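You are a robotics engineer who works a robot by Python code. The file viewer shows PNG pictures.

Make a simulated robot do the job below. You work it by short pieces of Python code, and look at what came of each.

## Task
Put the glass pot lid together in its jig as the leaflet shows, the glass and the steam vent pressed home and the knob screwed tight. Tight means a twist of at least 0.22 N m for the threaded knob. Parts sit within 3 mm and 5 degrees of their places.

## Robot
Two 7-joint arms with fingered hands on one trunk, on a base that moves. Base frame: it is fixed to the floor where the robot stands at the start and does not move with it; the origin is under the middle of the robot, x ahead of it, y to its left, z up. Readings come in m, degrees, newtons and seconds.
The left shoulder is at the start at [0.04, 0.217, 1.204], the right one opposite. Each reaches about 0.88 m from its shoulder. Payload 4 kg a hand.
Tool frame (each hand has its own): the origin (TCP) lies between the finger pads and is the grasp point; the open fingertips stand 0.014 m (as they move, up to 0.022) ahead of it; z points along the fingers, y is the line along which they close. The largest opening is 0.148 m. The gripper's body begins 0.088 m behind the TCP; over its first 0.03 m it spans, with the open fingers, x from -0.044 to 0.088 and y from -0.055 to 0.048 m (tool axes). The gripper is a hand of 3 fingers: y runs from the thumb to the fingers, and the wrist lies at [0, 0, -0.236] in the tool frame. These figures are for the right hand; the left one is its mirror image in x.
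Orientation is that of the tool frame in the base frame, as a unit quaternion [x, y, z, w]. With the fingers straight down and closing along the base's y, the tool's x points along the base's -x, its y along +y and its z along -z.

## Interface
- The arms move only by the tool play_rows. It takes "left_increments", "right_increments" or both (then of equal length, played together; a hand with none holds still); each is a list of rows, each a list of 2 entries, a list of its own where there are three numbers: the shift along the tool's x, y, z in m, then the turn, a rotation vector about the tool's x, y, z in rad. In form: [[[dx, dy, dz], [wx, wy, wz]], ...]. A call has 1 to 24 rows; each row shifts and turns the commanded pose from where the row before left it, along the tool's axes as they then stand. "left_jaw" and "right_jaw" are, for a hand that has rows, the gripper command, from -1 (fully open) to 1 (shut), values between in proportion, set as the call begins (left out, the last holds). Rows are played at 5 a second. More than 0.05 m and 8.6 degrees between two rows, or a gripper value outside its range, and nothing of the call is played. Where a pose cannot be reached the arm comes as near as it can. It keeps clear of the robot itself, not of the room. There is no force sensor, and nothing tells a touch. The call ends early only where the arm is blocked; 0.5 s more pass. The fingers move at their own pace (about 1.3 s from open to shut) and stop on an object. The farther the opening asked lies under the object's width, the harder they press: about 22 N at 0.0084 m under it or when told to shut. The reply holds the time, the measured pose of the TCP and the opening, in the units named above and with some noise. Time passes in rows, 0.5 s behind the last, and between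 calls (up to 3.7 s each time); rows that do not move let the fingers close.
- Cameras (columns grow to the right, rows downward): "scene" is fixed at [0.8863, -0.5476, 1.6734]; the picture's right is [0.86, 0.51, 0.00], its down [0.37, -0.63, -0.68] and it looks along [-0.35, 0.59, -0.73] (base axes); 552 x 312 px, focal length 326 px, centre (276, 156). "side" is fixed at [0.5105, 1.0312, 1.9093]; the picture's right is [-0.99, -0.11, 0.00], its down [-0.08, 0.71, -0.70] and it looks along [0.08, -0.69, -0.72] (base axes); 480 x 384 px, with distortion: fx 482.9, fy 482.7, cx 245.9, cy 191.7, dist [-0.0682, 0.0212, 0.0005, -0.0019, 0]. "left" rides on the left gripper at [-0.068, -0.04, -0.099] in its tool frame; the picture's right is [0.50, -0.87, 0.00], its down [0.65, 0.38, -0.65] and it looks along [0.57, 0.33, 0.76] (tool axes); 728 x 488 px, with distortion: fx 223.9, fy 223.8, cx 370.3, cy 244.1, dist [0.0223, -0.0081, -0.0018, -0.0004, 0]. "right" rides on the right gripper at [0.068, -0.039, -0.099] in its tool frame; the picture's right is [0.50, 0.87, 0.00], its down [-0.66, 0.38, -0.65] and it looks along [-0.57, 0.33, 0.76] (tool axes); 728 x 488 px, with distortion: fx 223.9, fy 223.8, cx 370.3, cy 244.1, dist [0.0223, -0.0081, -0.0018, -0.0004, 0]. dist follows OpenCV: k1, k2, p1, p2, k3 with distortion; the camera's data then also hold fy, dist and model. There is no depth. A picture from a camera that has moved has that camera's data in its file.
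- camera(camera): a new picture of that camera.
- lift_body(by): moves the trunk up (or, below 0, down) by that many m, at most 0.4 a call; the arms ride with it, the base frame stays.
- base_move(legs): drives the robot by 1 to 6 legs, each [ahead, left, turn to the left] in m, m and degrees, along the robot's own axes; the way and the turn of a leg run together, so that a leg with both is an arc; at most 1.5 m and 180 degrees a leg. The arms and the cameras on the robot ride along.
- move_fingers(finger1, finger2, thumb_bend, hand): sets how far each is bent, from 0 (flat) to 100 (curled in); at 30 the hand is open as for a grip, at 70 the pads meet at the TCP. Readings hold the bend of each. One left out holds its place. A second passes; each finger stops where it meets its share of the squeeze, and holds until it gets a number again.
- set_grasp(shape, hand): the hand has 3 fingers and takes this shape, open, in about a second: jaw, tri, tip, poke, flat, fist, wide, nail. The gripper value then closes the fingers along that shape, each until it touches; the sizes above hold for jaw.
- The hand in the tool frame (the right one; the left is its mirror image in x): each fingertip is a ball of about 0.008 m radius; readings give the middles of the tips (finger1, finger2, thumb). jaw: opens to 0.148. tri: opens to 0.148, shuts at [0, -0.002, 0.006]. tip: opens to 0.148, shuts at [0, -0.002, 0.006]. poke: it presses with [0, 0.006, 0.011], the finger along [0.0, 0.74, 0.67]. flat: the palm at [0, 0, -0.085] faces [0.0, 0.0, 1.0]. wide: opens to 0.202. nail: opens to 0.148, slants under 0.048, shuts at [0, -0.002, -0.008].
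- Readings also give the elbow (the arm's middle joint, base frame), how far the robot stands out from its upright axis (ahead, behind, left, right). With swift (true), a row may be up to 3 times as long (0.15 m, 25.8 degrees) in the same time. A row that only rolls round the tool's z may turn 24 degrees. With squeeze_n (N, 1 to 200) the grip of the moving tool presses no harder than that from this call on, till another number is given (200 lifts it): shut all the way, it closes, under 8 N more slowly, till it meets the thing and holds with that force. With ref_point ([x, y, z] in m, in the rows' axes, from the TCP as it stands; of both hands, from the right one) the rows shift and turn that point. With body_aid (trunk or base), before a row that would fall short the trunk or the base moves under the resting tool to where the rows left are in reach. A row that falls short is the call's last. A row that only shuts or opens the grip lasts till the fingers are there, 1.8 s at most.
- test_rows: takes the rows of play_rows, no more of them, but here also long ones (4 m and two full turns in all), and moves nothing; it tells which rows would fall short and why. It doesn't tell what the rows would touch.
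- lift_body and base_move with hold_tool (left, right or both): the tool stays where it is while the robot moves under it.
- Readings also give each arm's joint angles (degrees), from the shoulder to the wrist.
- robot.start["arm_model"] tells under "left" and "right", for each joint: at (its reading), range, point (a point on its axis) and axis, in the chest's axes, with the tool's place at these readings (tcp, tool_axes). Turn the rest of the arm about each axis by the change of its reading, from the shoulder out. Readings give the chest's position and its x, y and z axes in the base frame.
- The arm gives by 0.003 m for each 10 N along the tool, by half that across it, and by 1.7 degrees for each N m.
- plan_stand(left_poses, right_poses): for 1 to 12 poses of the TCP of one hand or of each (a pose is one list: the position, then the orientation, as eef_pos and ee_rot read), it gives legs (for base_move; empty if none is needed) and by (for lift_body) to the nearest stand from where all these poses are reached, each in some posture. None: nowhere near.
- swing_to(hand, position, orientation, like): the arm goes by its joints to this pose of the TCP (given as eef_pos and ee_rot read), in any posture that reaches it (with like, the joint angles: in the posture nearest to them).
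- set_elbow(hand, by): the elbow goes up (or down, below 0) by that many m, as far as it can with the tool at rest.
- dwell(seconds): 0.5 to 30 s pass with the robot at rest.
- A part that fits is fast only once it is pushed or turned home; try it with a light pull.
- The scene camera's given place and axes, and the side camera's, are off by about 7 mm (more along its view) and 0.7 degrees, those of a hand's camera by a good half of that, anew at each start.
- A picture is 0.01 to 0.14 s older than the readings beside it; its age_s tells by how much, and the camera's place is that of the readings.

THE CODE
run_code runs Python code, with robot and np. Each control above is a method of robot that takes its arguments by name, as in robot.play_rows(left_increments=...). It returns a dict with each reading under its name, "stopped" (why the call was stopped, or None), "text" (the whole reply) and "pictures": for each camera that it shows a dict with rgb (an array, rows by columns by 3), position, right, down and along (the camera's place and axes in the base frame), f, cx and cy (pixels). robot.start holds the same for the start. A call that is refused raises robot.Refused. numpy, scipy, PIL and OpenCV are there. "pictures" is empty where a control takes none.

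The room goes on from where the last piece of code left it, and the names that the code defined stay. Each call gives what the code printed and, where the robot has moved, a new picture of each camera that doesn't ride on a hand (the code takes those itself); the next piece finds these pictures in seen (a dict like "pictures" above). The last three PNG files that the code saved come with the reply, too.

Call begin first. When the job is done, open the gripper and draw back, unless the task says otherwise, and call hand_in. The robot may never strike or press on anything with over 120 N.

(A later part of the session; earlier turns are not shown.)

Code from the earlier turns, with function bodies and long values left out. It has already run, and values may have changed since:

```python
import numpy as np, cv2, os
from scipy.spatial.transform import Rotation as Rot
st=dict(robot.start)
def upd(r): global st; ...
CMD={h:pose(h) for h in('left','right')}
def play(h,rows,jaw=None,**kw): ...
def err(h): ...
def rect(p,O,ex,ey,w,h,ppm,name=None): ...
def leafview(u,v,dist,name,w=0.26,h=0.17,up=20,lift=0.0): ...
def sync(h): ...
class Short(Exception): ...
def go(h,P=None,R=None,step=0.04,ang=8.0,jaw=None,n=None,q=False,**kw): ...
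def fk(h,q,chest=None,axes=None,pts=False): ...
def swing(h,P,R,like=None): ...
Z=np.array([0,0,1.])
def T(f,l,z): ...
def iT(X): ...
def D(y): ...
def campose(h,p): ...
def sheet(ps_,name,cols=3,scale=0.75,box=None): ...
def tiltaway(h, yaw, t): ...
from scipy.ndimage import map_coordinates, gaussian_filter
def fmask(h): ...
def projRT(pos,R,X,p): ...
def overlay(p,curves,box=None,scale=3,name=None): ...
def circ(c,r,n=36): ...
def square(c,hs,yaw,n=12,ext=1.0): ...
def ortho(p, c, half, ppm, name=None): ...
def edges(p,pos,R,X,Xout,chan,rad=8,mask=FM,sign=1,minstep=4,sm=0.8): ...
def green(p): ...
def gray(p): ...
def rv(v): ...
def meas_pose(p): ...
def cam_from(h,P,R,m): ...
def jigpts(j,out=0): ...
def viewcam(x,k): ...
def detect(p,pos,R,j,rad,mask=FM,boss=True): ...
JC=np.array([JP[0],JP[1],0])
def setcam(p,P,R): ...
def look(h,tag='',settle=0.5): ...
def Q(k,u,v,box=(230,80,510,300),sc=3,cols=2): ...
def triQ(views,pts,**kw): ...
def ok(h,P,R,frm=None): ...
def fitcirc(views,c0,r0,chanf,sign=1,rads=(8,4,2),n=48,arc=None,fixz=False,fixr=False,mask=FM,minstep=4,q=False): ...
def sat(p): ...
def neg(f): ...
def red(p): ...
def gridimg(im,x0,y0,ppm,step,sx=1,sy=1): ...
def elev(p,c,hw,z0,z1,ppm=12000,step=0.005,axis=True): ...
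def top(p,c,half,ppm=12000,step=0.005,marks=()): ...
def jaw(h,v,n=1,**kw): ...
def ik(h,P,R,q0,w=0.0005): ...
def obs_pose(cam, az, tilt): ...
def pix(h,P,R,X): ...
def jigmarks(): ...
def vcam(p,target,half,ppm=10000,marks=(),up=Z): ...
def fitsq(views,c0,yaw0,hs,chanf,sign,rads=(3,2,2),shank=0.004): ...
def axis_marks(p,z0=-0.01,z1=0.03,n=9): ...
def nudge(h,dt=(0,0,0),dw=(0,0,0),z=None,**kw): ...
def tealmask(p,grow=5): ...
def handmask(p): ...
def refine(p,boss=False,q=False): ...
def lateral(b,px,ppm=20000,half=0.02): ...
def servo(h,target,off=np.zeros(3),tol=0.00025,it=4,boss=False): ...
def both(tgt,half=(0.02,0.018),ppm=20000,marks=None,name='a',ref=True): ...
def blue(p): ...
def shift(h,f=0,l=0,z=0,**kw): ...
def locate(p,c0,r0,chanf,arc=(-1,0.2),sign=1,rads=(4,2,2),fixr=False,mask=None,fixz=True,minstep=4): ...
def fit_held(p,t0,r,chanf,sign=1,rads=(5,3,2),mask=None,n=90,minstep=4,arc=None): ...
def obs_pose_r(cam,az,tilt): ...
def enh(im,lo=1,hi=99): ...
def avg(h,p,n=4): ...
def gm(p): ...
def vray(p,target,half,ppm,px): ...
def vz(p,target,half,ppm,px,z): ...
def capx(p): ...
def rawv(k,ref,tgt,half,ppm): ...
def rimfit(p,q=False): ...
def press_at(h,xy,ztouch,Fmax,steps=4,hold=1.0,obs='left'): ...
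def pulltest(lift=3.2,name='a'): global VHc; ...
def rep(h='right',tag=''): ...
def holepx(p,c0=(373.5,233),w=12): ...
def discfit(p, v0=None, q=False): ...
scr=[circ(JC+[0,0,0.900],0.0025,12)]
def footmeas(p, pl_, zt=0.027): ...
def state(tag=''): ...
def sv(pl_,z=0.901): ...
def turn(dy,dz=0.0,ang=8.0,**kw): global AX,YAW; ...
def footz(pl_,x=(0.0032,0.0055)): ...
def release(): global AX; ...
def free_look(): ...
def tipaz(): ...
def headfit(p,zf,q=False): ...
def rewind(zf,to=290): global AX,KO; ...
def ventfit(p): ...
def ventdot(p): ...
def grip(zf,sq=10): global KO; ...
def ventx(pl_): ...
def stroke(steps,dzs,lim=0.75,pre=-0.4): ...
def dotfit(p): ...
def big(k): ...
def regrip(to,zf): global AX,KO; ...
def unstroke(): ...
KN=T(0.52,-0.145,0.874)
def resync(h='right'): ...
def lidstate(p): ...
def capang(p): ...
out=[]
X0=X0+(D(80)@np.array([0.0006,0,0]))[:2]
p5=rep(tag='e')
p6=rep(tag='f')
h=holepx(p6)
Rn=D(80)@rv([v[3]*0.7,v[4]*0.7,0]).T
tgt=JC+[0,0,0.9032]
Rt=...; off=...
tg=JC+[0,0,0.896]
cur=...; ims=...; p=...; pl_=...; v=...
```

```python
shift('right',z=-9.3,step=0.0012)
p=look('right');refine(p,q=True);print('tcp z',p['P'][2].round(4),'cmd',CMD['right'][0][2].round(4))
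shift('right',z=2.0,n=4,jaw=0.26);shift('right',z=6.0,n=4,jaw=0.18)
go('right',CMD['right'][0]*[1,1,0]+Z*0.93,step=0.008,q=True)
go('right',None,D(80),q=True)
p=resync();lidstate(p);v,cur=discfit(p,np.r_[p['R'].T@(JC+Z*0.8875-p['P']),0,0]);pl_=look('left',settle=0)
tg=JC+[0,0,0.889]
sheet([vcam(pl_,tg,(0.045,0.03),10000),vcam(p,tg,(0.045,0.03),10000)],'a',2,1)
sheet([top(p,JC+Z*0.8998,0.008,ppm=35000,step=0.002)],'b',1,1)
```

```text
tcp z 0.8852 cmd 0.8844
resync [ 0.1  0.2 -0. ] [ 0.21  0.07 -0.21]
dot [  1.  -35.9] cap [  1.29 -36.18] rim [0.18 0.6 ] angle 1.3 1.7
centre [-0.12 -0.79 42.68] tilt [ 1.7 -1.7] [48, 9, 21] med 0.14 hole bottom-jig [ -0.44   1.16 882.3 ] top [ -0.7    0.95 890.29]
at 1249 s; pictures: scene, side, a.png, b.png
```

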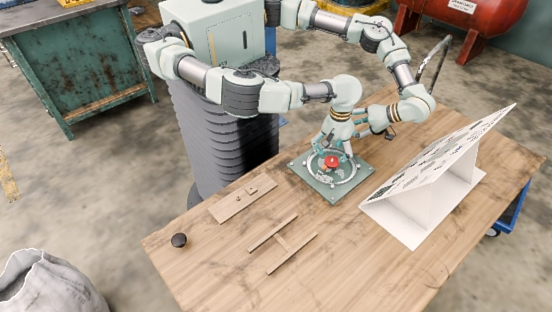

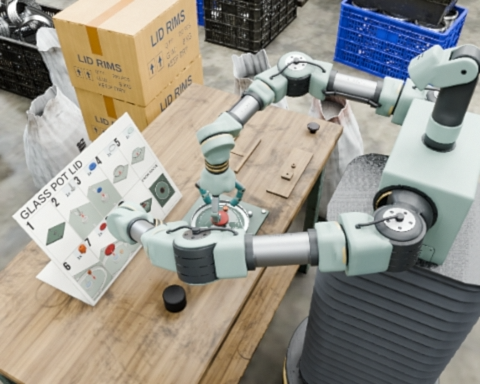

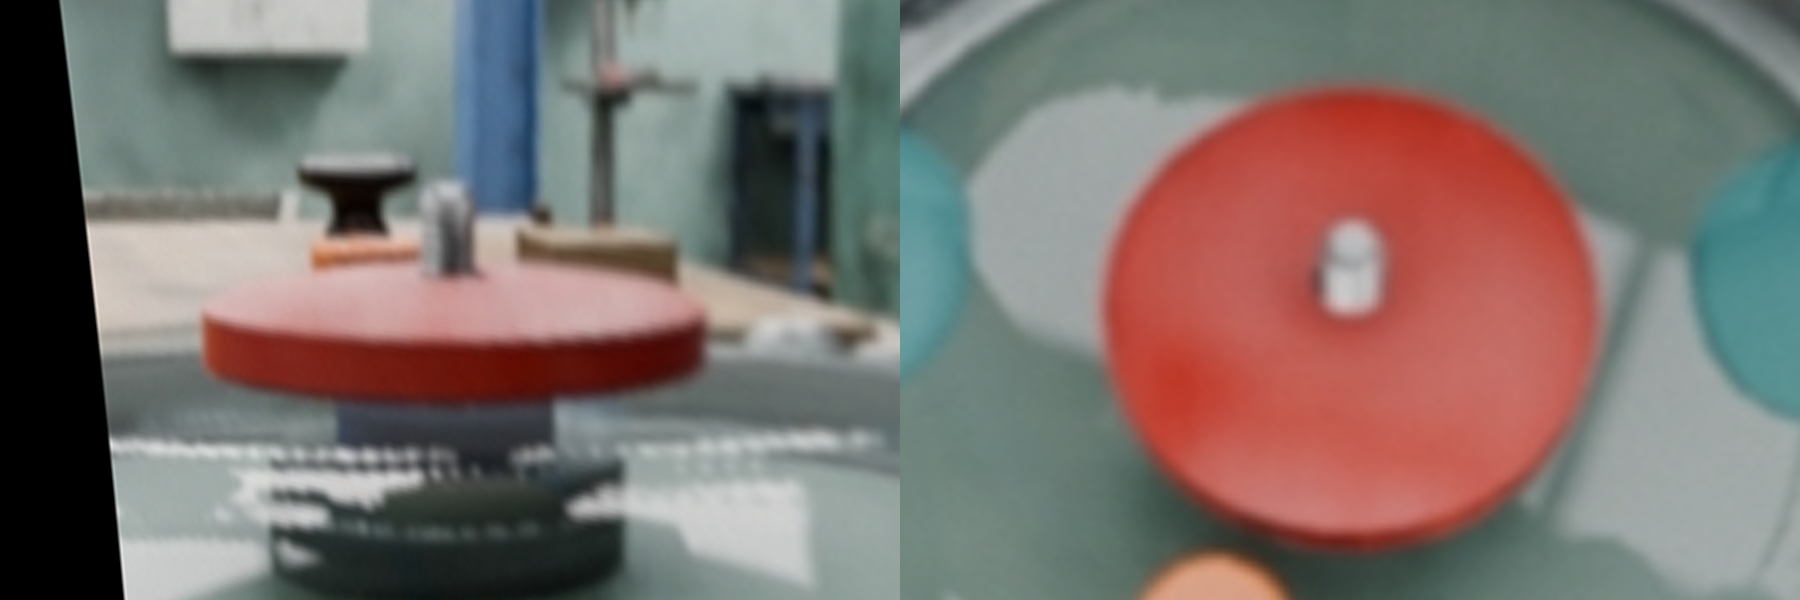

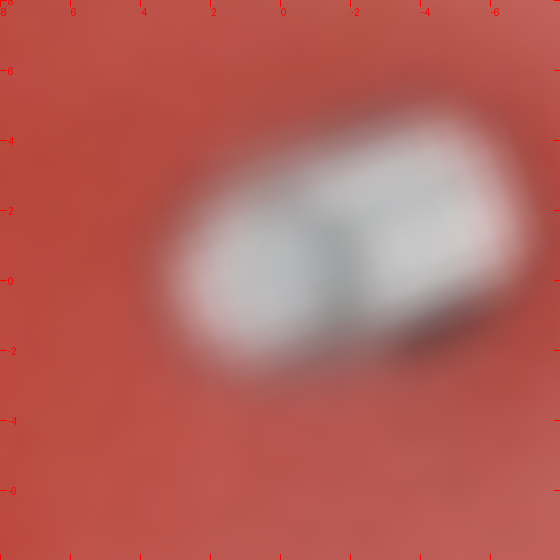

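```python
go('right',CMD['right'][0]*[1,1,0]+Z*0.96,q=True)
upd(robot.set_grasp(shape='jaw',hand='right'));jaw('right',0.05,n=2,squeeze_n=200)
go('right',[KN[0],KN[1],0.96],D(170),step=0.04,q=True)
go('right',[KN[0],KN[1],0.91],step=0.02,q=True);kv=[look('right')]
go('right',None,D(80),q=True);kv.append(look('right'))
mk=tealmask(kv[0])|tealmask(kv[1])
c1,r1=fitcirc(kv,[KN[0],KN[1],0.8762],0.0213,neg(gray),1,(12,6,3,2),arc=(-1,0.0),mask=mk,fixz=True)
sheet([overlay(q,[circ(c1,r1,72)],box=(290,120,460,290),scale=4) for q in kv],'a',2,1)
```

```text
c [ 0.5148 -0.1435  0.8762] r 0.0211 n 50 med 0.16
at 1262 s; pictures: scene, side, a.png
```

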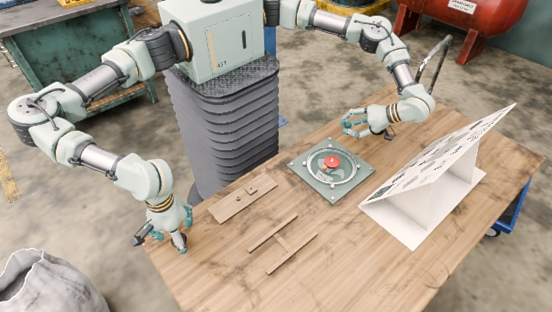

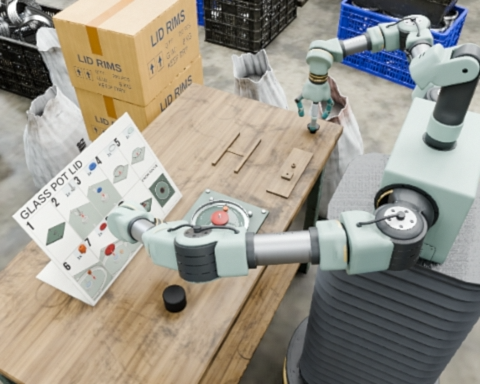

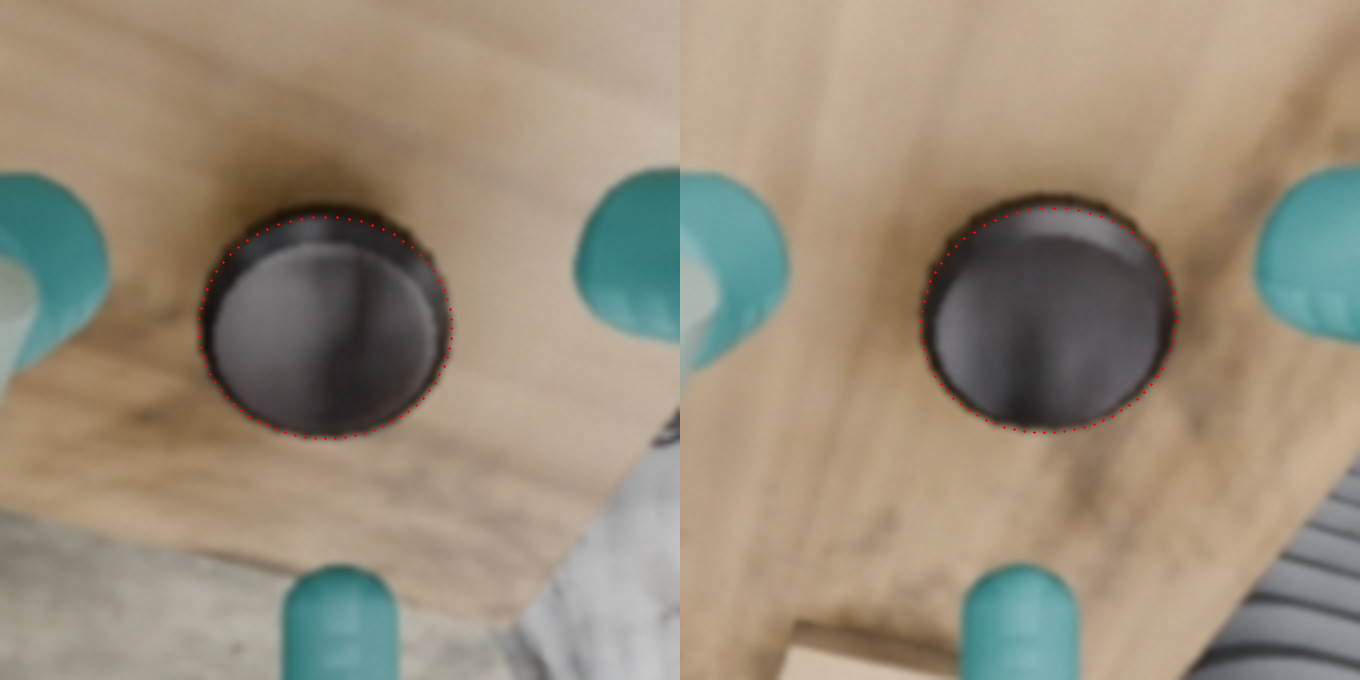

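```python
KN=c1.copy();b=kv[1]['P']-CMD['right'][0]
go('right',np.array([KN[0],KN[1],0.886])-b,step=0.008,q=True)
p=rep()
c,t=locate(p,[KN[0],KN[1],0.8762],0.021,neg(gray),arc=(-1,0.0),rads=(4,2,2),mask=tealmask(p),fixr=False,fixz=True)
e=np.array([c[0],c[1],0.8792])-p['P']-p['R']@np.array([-0.0004,0.0006,0]);print(iT(e)*1000)
go('right',CMD['right'][0]+e,step=0.004,q=True);p=rep()
jaw('right',1.0,n=1,squeeze_n=10);upd(robot.dwell(seconds=0.8));p=rep(tag='shut')
shift('right',z=10,step=0.003);pa=rep(tag='lift');upd(robot.dwell(seconds=2));pb=rep(tag='wait')
ts=[locate(q,q['P']+q['R']@np.array([0,0,0.003]),0.0214,neg(gray),arc=(-1,0.0),rads=(4,2,2),mask=tealmask(q,3),fixr=True,fixz=False)[1] for q in (p,pa,pb)]
assert abs(ts[2][2]-ts[0][2])<1.5 and 0.034<st['right_opening']<0.041
go('right',CMD['right'][0]*[1,1,0]+Z*0.96,step=0.015,q=True)
go('right',[JC[0],JC[1],0.96],step=0.03,q=True);p=resync()
go('right',[JC[0],JC[1],0.939],step=0.01,q=True)
KV=[];ims=[]
for y in (110,155,200,245,290):
    go('right',None,D(y),q=True)
    p=look('right');refine(p);pl_=look('left',settle=0);KV.append((y,p,pl_))
    o_,im=footmeas(p,pl_);ims.append(im)
    d=p['P']-pl_['position'];d[2]=0;d/=np.linalg.norm(d);r=np.cross(d,Z);print(y,'dir',(p['R'].T@r)[:2].round(2))
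for im in ims: im[:,360]=(255,0,255);im[::40,::4]=(255,255,0)
sheet(ims,'a',3,0.85)
```

```text
z 0.8868 cmd 0.8886 open 0.07 r [42.1 43.  42.9] tz [5.6 6.  5.6] ball z [0.881  0.8812 0.8812] t 1263.5
c [ 0.5148 -0.1435  0.8762] r 0.0212 n 26 med 0.19
in tool frame mm [ 0.19 -0.35 10.64]
[ 0.8321 -0.6525 -7.6417]
 z 0.8785 cmd 0.8809 open 0.07 r [42.1 43.  42.9] tz [5.6 6.  5.6] ball z [0.8726 0.8729 0.8727] t 1265.0
shut z 0.8784 cmd 0.8809 open 0.0354 r [26.4 26.  24.8] tz [5.7 5.9 5.7] ball z [0.8726 0.8727 0.8726] t 1267.9
lift z 0.8881 cmd 0.8909 open 0.0357 r [26.4 26.  24.8] tz [5.7 5.9 5.7] ball z [0.8822 0.8824 0.8823] t 1269.6
wait z 0.888 cmd 0.8909 open 0.0357 r [26.4 26.  24.8] tz [5.7 5.9 5.7] ball z [0.8821 0.8823 0.8822] t 1272.1
c [ 0.5134 -0.1425  0.8751] r 0.0214 n 19 med 0.06
in tool frame mm [-1.78  1.54  3.33]
c [ 0.514  -0.1414  0.8847] r 0.0214 n 19 med 0.14
in tool frame mm [-1.64  1.49  3.4 ]
c [ 0.514  -0.1415  0.8847] r 0.0214 n 19 med 0.13
in tool frame mm [-1.56  1.43  3.32]
resync [-0.8  0.9  0.8] [ 0.44 -0.12  0.07]
refine n [13  8  6 15] med 0.25 d [-0.   0.1 -0.7 -0.3 -0.3 -0.6] tcp-jig mm [  0.94  -2.41 938.58] vs cmd [ 0.9 -2.4 -0.4]
110 dir [-0.54  0.84]
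refine n [ 0 12 12 10] med 0.34 d [ 0.4  0.1  0.   0.4 -0.4 -0.2] tcp-jig mm [  0.29  -2.26 938.96] vs cmd [ 0.3 -2.3 -0. ]
155 dir [-0.98  0.22]
refine n [15 13  9  6] med 0.27 d [-0.4  0.3 -0.9  0.7 -0.3  0.1] tcp-jig mm [  0.46  -1.72 938.29] vs cmd [ 0.5 -1.7 -0.7]
200 dir [-0.84 -0.54]
refine n [10  0 12 12] med 0.15 d [-0.3  0.2 -0.5  0.2  0.   0.4] tcp-jig mm [  0.23  -1.6  937.89] vs cmd [ 0.2 -1.6 -1.1]
245 dir [-0.21 -0.98]
refine n [ 6 15 13  8] med 0.39 d [-0.1 -0.1  0.1  0.4  0.3 -0.3] tcp-jig mm [ -0.16  -0.87 938.28] vs cmd [-0.2 -0.9 -0.7]
290 dir [ 0.54 -0.84]
at 1291 s; pictures: scene, side, a.png
```

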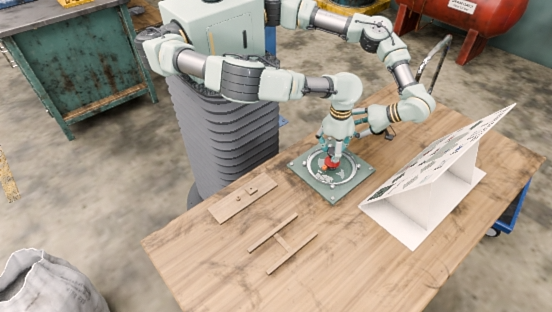

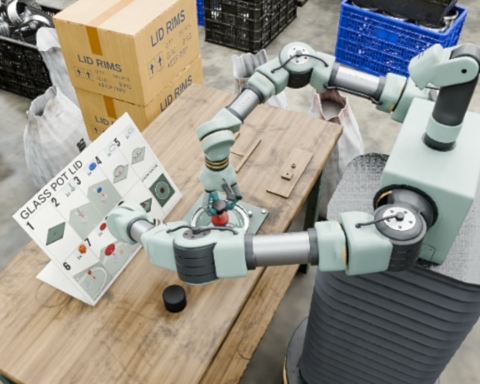

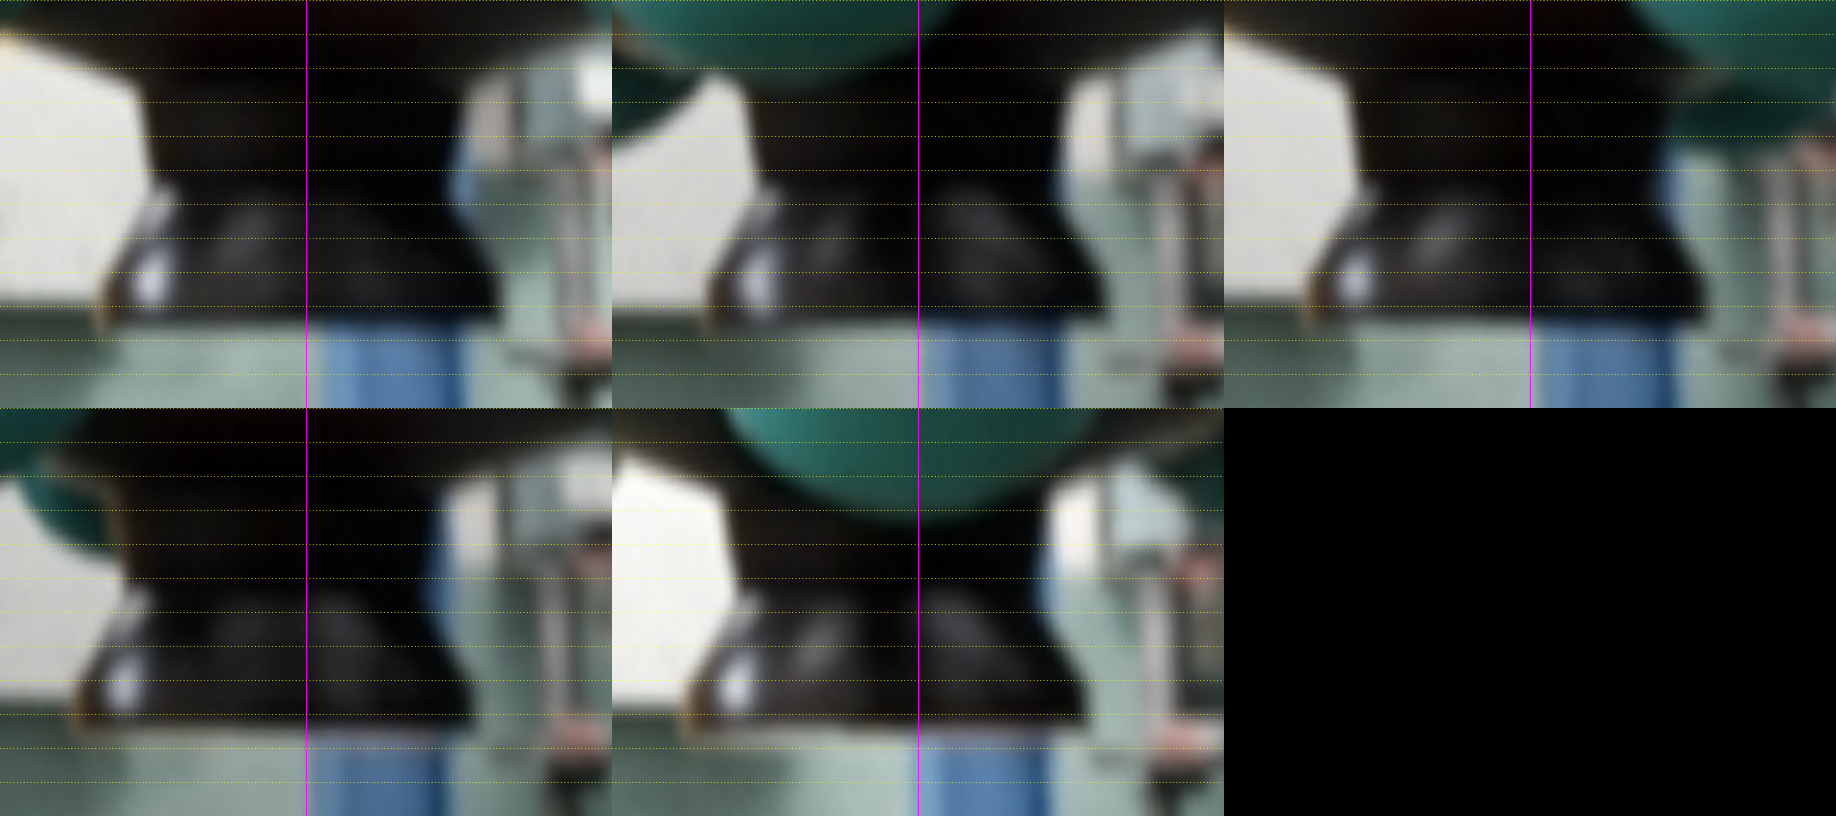

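```python
KO=np.array([-0.0001,0.00077,0.027]);YAW=290
SC=JC+T(0.0001,0.0005,0)
go('right',SC+[0,0,0.9045]-D(290)@KO,D(290),step=0.004,q=True)
p=servo('right',SC+[0,0,0.902],KO,tol=0.0002,it=4)
pl_=look('left',settle=0);tg=JC+[0,0,0.903]
im=vcam(pl_,tg,(0.02,0.014),30000);im[:,::30][::6]=(255,0,255)
sheet([im],'a',1,1)
```

```text
servo err mm [ 0.19  1.37 -1.18]
  servo err mm [ 0.13 -0.56 -0.26]
  servo err mm [ 0.11 -0.56 -0.36]
  servo err mm [-0.1   0.01 -0.05]
at 1295 s; pictures: scene, side, a.png
```

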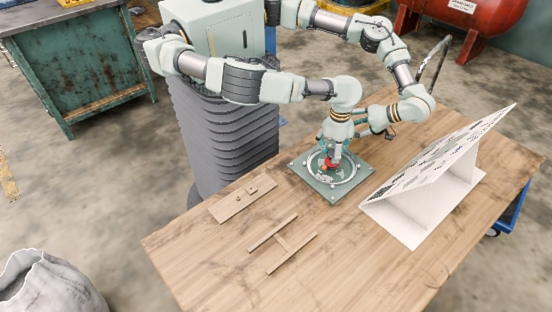

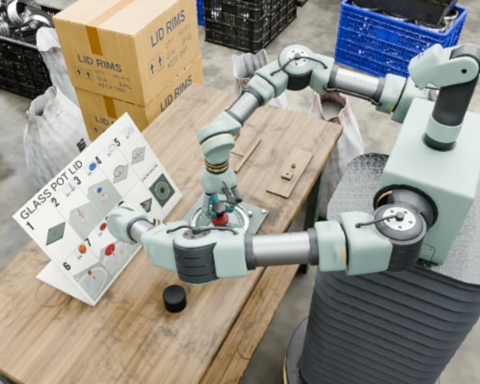

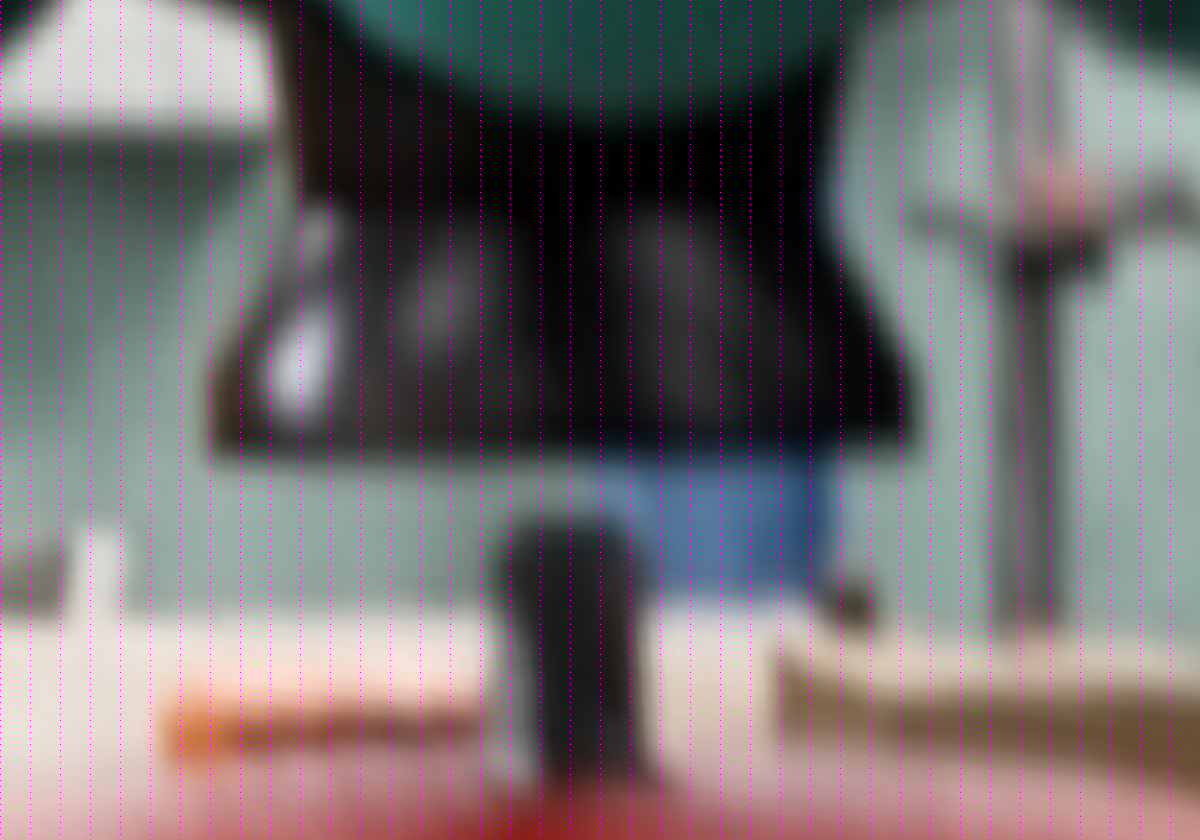

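```python
ims=[]
shift('right',f=-0.15,z=-1.5,n=2);p,pl_=state()
for i in range(6):
    shift('right',z=-1.3,n=2);p,pl_=state();ims.append(sv(pl_))
    if p['P'][2]-CMD['right'][0][2]>0.0014: print('stopped');break
sheet(ims,'a',3,1)
```

```text
foot(model) [  0.5  -0.4 900.6] seen z 896.8 give [ 0.2 -1.4 -0.8] rot [ 0.41 -0.08 -0.09] open 0.0369 t 1296.5
 foot(model) [  0.   -0.4 899.7] seen z 896.8 give [-0.3 -1.3 -0.4] rot [ 0.38 -0.06 -0.14] open 0.0369 t 1297.4
 foot(model) [ -0.   -0.7 897.8] seen z 897.0 give [-0.3 -1.6 -1. ] rot [ 0.32 -0.03 -0.1 ] open 0.0369 t 1298.7
 foot(model) [  0.   -0.7 897.9] seen z 896.9 give [-0.3 -1.6  0.4] rot [ 0.33 -0.05 -0.1 ] open 0.0369 t 1299.6
 foot(model) [  0.1  -1.1 896.2] seen z 895.3 give [-0.2 -2.   0. ] rot [ 0.47 -0.1  -0.13] open 0.0368 t 1300.7
 foot(model) [ -0.2  -0.8 895.8] seen z 895.0 give [-0.5 -1.7  0.9] rot [ 0.44 -0.08 -0.13] open 0.0369 t 1301.9
 foot(model) [ -0.2  -0.8 895.6] seen z 894.9 give [-0.5 -1.7  2. ] rot [ 0.45 -0.09 -0.11] open 0.0369 t 1302.8
stopped
at 1303 s; pictures: scene, side, a.png
```

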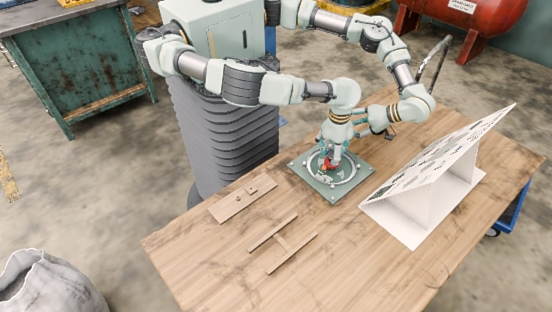

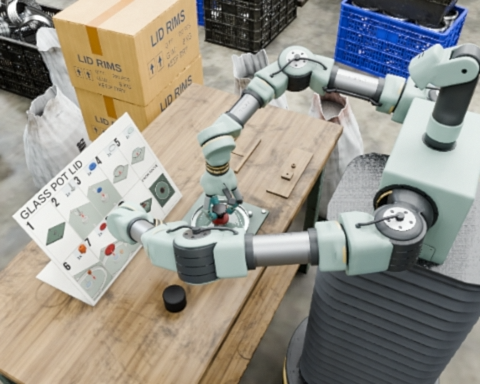

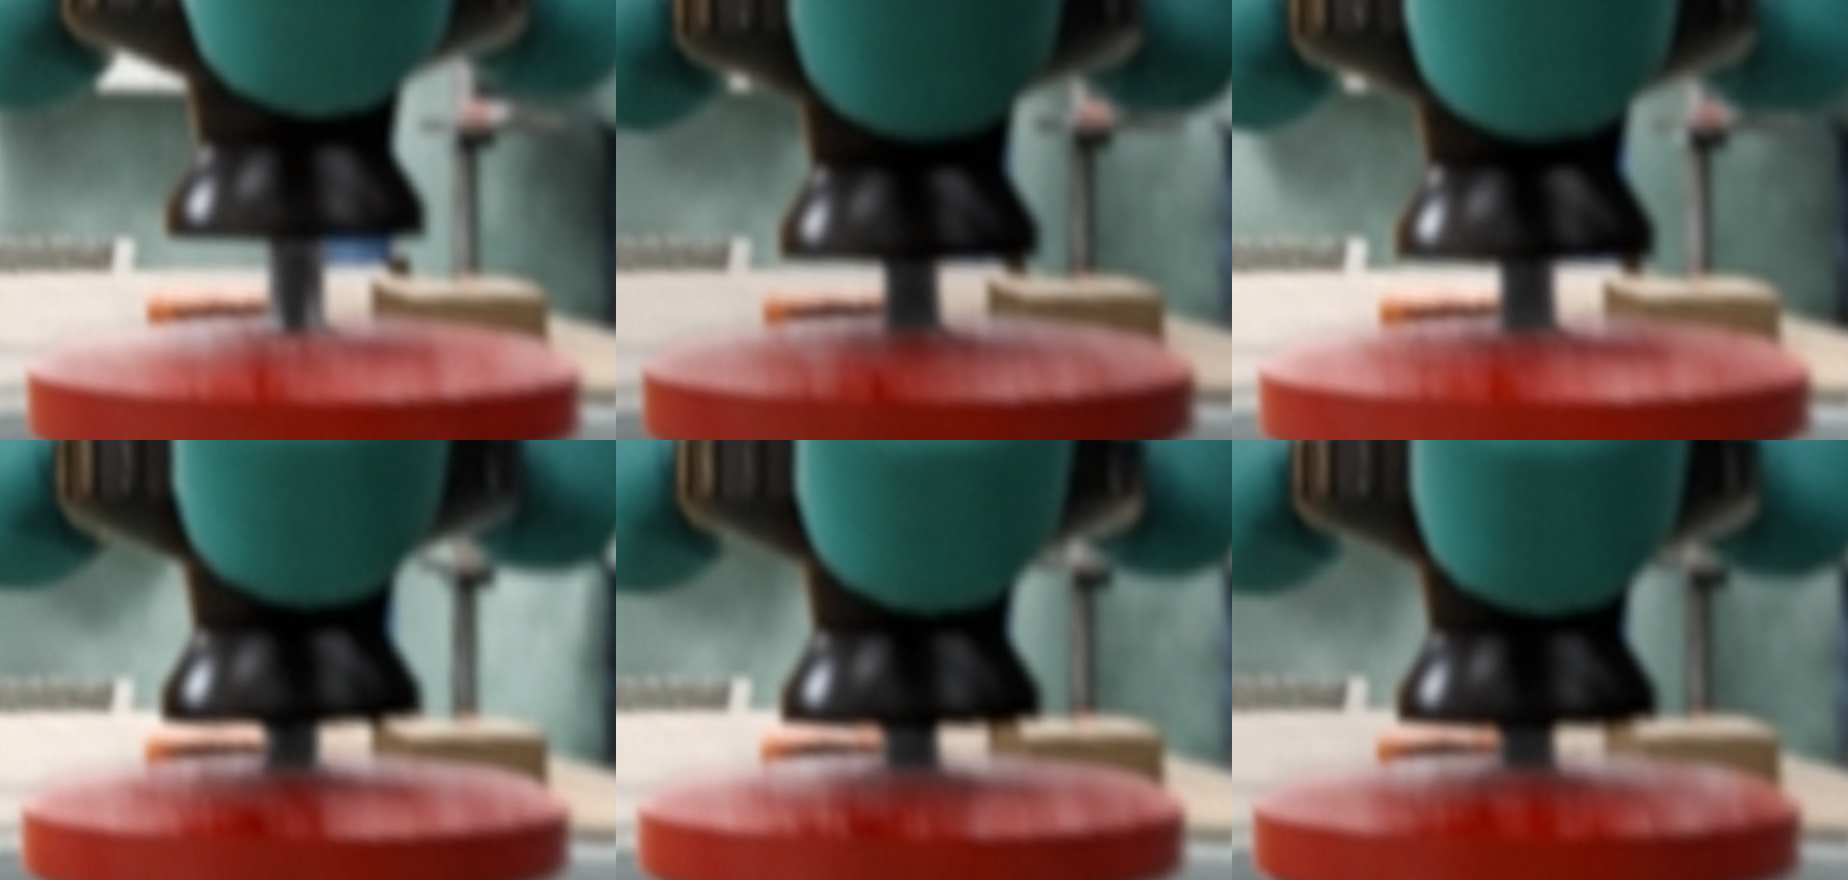

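```python
AX=CMD['right'][0]+CMD['right'][1]@KO+T(0.0002,0.0009,0.0005)
SC=JC+T(0.0,0.0002,0)
def ventx(pl_):
    ppm=20000;im=vcam(pl_,JC+[0,0,0.8925],(0.03,0.004),ppm).astype(float)
    o=(im[...,0]-im[...,2])[55:85].mean(0);s=gaussian_filter(o,2);seg=s[200:420];k=np.argmax(np.gradient(seg))+200
    g=gaussian_filter(im[55:85].mean((0,2)),2);k2=np.argmax(np.gradient(g[1000:1100]))+1000
    return float(round((k-k2)/20,2))
def stroke(steps,lim=0.7,pre=0.0,pitch=1.0,ang=8.0):
    global AX
    turn(0,pre,n=1);out=[]
    for s in steps:
        turn(s,pitch*s/360,ang=ang);p,pl_=state(str(YAW));out.append((p,pl_));print('      tips az',tipaz(),'vent',ventx(pl_))
        er=np.degrees(Rot.from_matrix(p['R']@CMD['right'][1].T).as_rotvec())
        e=SC-(p['P']+p['R']@KO);e[2]=0;AX=AX+np.clip(e*0.5,-0.0006,0.0006)
        if er[2]>lim: print('resists');break
    return out
o=stroke([-52]*6)
sheet([sv(b) for a,b in o],'a',3,1)
```

```text
238 foot(model) [  0.3   0.2 895.1] seen z 894.6 give [-0.2 -1.4  1.1] rot [ 0.13 -0.04 -0.1 ] open 0.0371 t 1305.7
      tips az [2.7 0.2 0. ] vent -36.65
186 foot(model) [  0.2   0.4 895.2] seen z 894.4 give [-0.2 -1.2  1.4] rot [-0.   -0.04  0.09] open 0.0371 t 1308.0
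      tips az [2.7 0.8 0.2] vent -36.65
134 foot(model) [  0.9   0.2 894.8] seen z 894.3 give [ 0.7 -1.4  1.1] rot [0.19 0.06 0.16] open 0.0371 t 1310.3
      tips az [ 2.7 -1.1 -0.2] vent -36.65
82 foot(model) [  0.4  -0.5 894.9] seen z 894.4 give [ 0.7 -2.2  1.4] rot [0.39 0.24 0.15] open 0.0371 t 1312.6
      tips az [ 2.7  1.6 -0.7] vent -36.65
30 foot(model) [ -0.7   0.1 894.8] seen z 893.8 give [-0.4 -1.8  1.5] rot [ 0.05 -0.03 -0.16] open 0.0372 t 1315.0
      tips az [ 2.7  1.6 -0.7] vent -36.65
-22 foot(model) [ -0.3   0.3 894.6] seen z 893.7 give [-0.3 -1.7  1.4] rot [0.17 0.09 0.13] open 0.0371 t 1317.4
      tips az [ 2.7 -1.5 -0.7] vent -36.3
at 1317 s; pictures: scene, side, a.png
```

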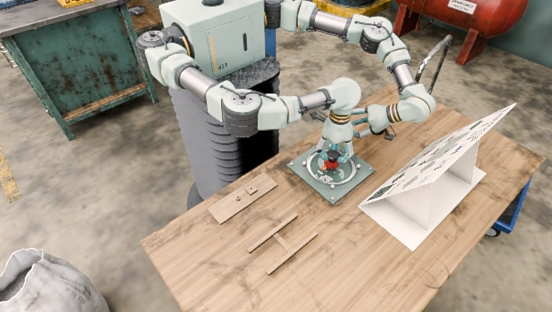

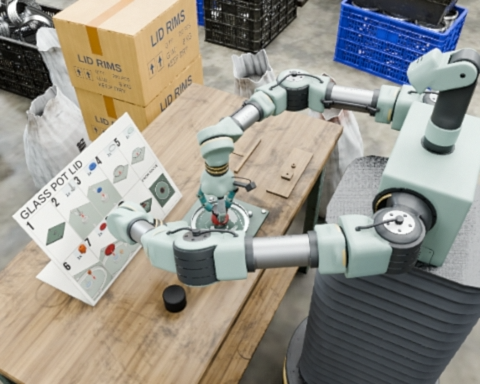

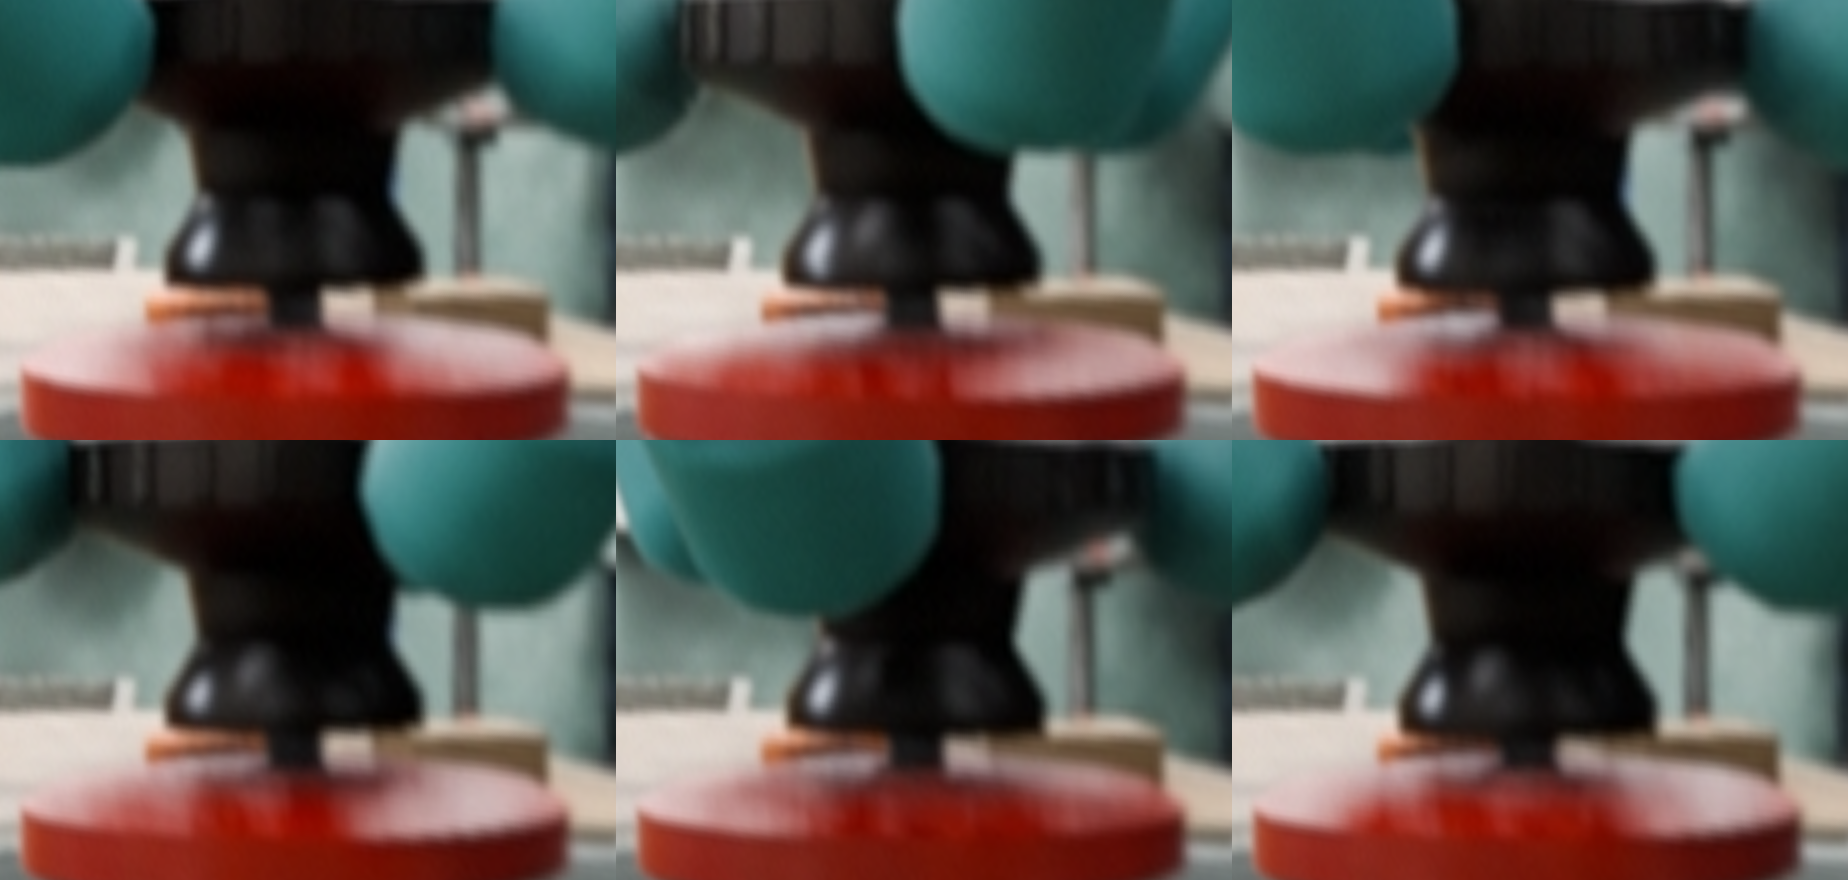

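```python
KO0=np.array([-0.0007,0.0013,0.0283])
def regrip2(zf,to=290,sq=10):
    global KO,AX
    turn(0,0.8,n=1);jaw('right',0.15,n=2)
    AX=AX+CMD['right'][1]@(KO0-KO)*[0,0,1];KO=KO0.copy();d=to-YAW
    turn(d/2,ang=8.5);turn(d/2,ang=8.5)
    p0=servo('right',SC+Z*zf,KO,tol=0.0004,it=3)
    AX=CMD['right'][0]+CMD['right'][1]@KO
    pl_=look('left',settle=0);print('free: foot z',round(footz(pl_)*1000,1),'vent',ventx(pl_))
    c0,t0=headfit(p0,zf,q=True)
    jaw('right',1.0,n=1,squeeze_n=sq);upd(robot.dwell(seconds=0.5))
    p1=look('right',settle=0);refine(p1,q=True);c1,t1=headfit(p1,zf,q=True)
    d=(t1-t0)/1000;d[2]=0
    true0=p0['R'].T@(SC+Z*zf-p0['P'])
    k=np.r_[(true0+d)[:2],KO0[2]];print('KO',k*1000,'open',st['right_opening'])
    assert np.abs(k-KO0).max()<0.002
    KO=k;return pl_
k1=regrip2(0.894);o=stroke([-52]*6,pre=-0.5);ims=[sv(k1),sv(o[2][1]),sv(o[-1][1])]
k2=regrip2(0.8931);o=stroke([-52]*6,pre=-0.5);ims+=[sv(k2),sv(o[2][1]),sv(o[-1][1])]
sheet(ims,'a',3,1)
```

```text
servo err mm [-0.26 -0.12  0.14]
free: foot z 893.8 vent -36.65
KO [-0.9937  0.2533 28.3   ] open 0.038
238.0 foot(model) [  0.8   0.4 893. ] seen z 893.2 give [ 0.8 -1.6  0.9] rot [ 0.22  0.19 -0.12] open 0.0379 t 1333.6
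      tips az [-1.4 -1.6 -0.6] vent -36.65
186.0 foot(model) [  0.6   0.2 893.1] seen z 893.6 give [ 0.8 -1.8  1.2] rot [ 0.42 -0.37 -0.08] open 0.0381 t 1336.3
      tips az [0.4 1.6 0.7] vent -36.65
134.0 foot(model) [  0.2   0.1 892.9] seen z 893.6 give [ 0.7 -1.9  1.1] rot [ 0.27 -0.04  0.05] open 0.0377 t 1338.7
      tips az [1.2 0.1 0.7] vent -36.6
82.0 foot(model) [ -0.1   0.1 892.7] seen z 893.6 give [ 0.6 -1.8  1.1] rot [ 0.23  0.16 -0.01] open 0.0377 t 1341.0
      tips az [1.2 0.1 0.7] vent -36.65
30.0 foot(model) [  0.   -0.1 893.2] seen z 893.2 give [ 0.6 -2.2  1.7] rot [ 0.35 -0.16 -0.29] open 0.0377 t 1343.6
      tips az [1.2 0.1 0.7] vent -36.45
-22.0 foot(model) [  0.2   0.4 892.6] seen z 893.0 give [ 0.7 -1.8  1.2] rot [ 0.18 -0.2   0.04] open 0.0396 t 1345.9
      tips az [1.2 0.1 0.7] vent -36.4
  servo err mm [ 1.06 -0.36 -1.25]
  servo err mm [-0.42 -0.1   0.13]
  servo err mm [ 0.21 -0.36 -0.49]
free: foot z 892.8 vent -36.65
KO [-1.1401  0.7333 28.3   ] open 0.0372
238.0 foot(model) [  0.3   0.4 892.5] seen z 892.6 give [ 0.5 -1.3  2. ] rot [ 0.31  0.16 -0.03] open 0.0372 t 1364.9
      tips az [-3.1  0.   0.4] vent -36.7
186.0 foot(model) [  0.7   0.6 892.5] seen z 892.6 give [ 0.9 -1.   2.1] rot [ 0.22 -0.13 -0.1 ] open 0.037 t 1367.2
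      tips az [0.7 0.  0.4] vent -36.65
134.0 foot(model) [  0.   -0.2 892.7] seen z 892.6 give [ 0.7 -1.4  2.5] rot [ 0.13  0.08 -0.14] open 0.0369 t 1369.6
      tips az [0.7 0.  0.4] vent -36.65
82.0 foot(model) [ -0.1  -0.6 892.3] seen z 892.8 give [ 0.5 -2.1  2.2] rot [ 0.12 -0.01 -0.18] open 0.0369 t 1372.2
      tips az [0.7 0.  0.4] vent -36.7
30.0 foot(model) [ -1.   -0.1 892.1] seen z 892.5 give [-0.5 -2.   2.2] rot [ 0.23  0.01 -0.03] open 0.0369 t 1374.5
      tips az [0.7 0.  0.4] vent -36.65
-22.0 foot(model) [ -0.5   0.6 892.4] seen z 892.1 give [-0.4 -1.4  2.6] rot [0.26 0.18 0.07] open 0.0369 t 1376.8
      tips az [0.8 0.  0.4] vent -36.65
at 1377 s; pictures: scene, side, a.png
```

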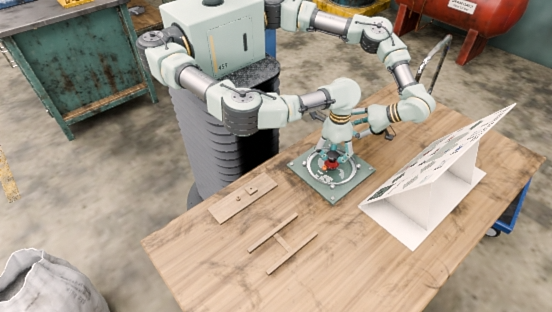

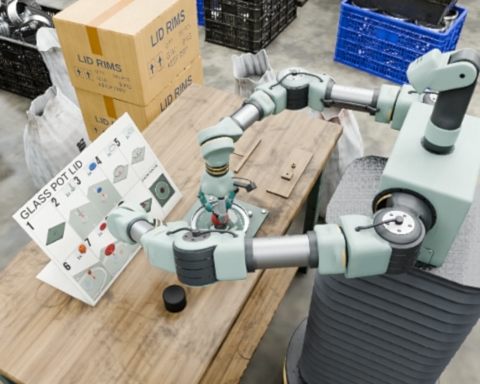

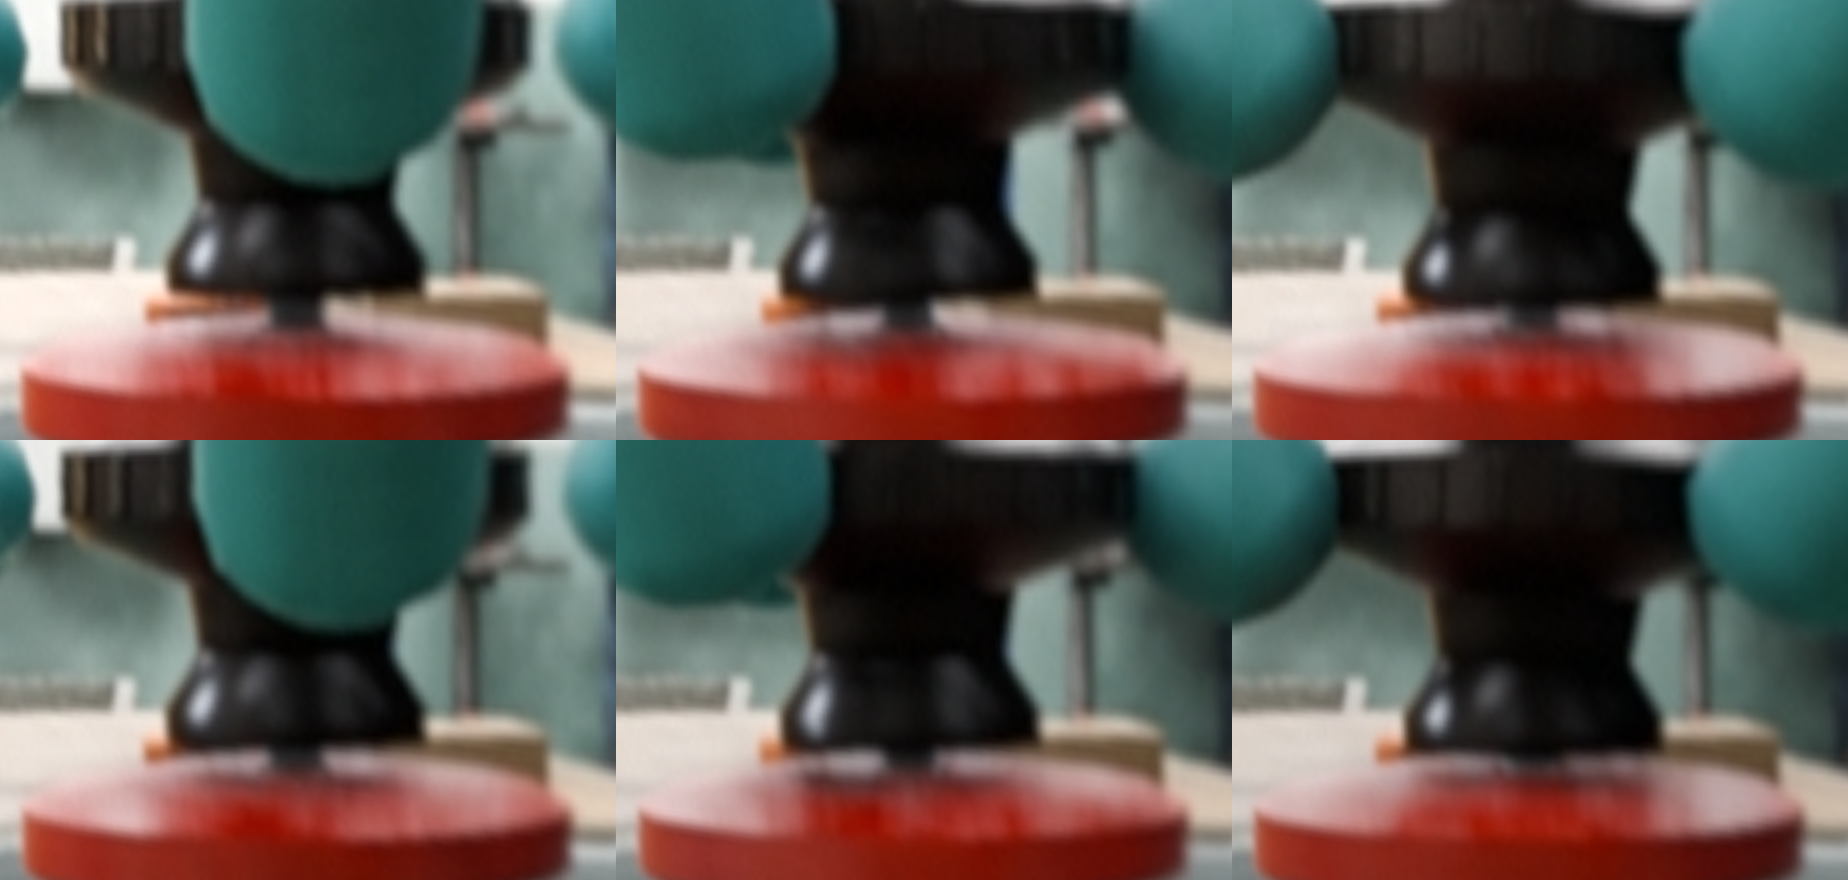

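```python
def stroke(steps,lim=0.45,pre=0.0,pitch=1.0,ang=8.0,v0=-36.65):
    global AX
    turn(0,pre,n=1);out=[]
    for s in steps:
        turn(s,pitch*s/360,ang=ang);p,pl_=state(str(YAW));out.append((p,pl_));vx=ventx(pl_);print('      tips az',tipaz(),'vent',vx)
        er=np.degrees(Rot.from_matrix(p['R']@CMD['right'][1].T).as_rotvec())
        e=SC-(p['P']+p['R']@KO);e[2]=0;AX=AX+np.clip(e*0.5,-0.0006,0.0006)
        if er[2]>lim: print('resists');break
        if abs(vx-v0)>0.8: print('vent moved');break
    return out
k1=regrip2(0.8922);o=stroke([-50,-50,-40,-30,-25,-20,-20,-20,-20,-20,-17],pre=-0.4)
sheet([sv(k1)]+[sv(b) for a,b in o[-5:]],'a',3,1)
```

```text
servo err mm [ 0.31 -0.82 -0.68]
  servo err mm [ 0.89  0.4  -0.28]
  servo err mm [ 0.15 -0.07  0.16]
free: foot z 892.0 vent -36.65
KO [-0.8497  0.8057 28.3   ] open 0.0364
240.0 foot(model) [  0.4   0.1 891.5] seen z 892.0 give [-0.9 -1.4  2.3] rot [ 0.25  0.1  -0.07] open 0.0376 t 1395.4
      tips az [-0.9  1.4 -0.9] vent -36.65
190.0 foot(model) [  0.9  -0.3 891.4] seen z 892.0 give [-0.2 -1.8  2.3] rot [ 0.27  0.08 -0.12] open 0.0376 t 1397.7
      tips az [ 0.8  1.4 -0.9] vent -36.65
150.0 foot(model) [  1.   -0.5 891.3] seen z 891.8 give [ 0.4 -2.4  2.4] rot [ 0.54  0.05 -0.17] open 0.0376 t 1399.7
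      tips az [ 0.8  1.4 -0.9] vent -36.7
120.0 foot(model) [ -0.2  -0.2 891.2] seen z 891.6 give [-0.3 -2.2  2.4] rot [0.22 0.21 0.07] open 0.0376 t 1401.6
      tips az [ 0.8  1.4 -0.9] vent -36.65
95.0 foot(model) [ -0.3   0.1 891.2] seen z 891.6 give [-0.6 -2.2  2.5] rot [ 0.2   0.12 -0.09] open 0.0376 t 1403.6
      tips az [ 0.8  1.4 -0.9] vent -36.65
75.0 foot(model) [ -0.1  -0.2 891. ] seen z 891.8 give [-0.5 -2.6  2.3] rot [ 0.32  0.17 -0.03] open 0.0376 t 1405.1
      tips az [ 0.8  1.4 -0.9] vent -36.65
55.0 foot(model) [ -0.1   0.5 890.9] seen z 891.8 give [-0.5 -2.   2.3] rot [ 0.27  0.37 -0.05] open 0.0375 t 1406.7
      tips az [ 0.8  1.4 -0.9] vent -36.65
35.0 foot(model) [ -0.1   0.1 891.1] seen z 891.6 give [-0.7 -2.3  2.5] rot [ 0.27  0.08 -0.15] open 0.0372 t 1408.3
      tips az [-3.   0.8  0.4] vent -36.7
15.0 foot(model) [ -0.6   0.3 891.2] seen z 891.2 give [-1.1 -2.1  2.7] rot [0.1  0.24 0.  ] open 0.0369 t 1410.1
      tips az [-1.8  0.7  0.4] vent -36.7
-5.0 foot(model) [ -0.6   0.5 891.2] seen z 891.0 give [-1.6 -1.9  2.7] rot [0.11 0.02 0.  ] open 0.0369 t 1411.6
      tips az [-1.3 -0.4  0.4] vent -36.65
-22.0 foot(model) [  0.5   0.6 891.1] seen z 891.2 give [-0.8 -1.6  2.7] rot [ 0.09  0.04 -0.02] open 0.0369 t 1413.1
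      tips az [-0.2 -0.4  0.4] vent -36.65
at 1413 s; pictures: scene, side, a.png
```

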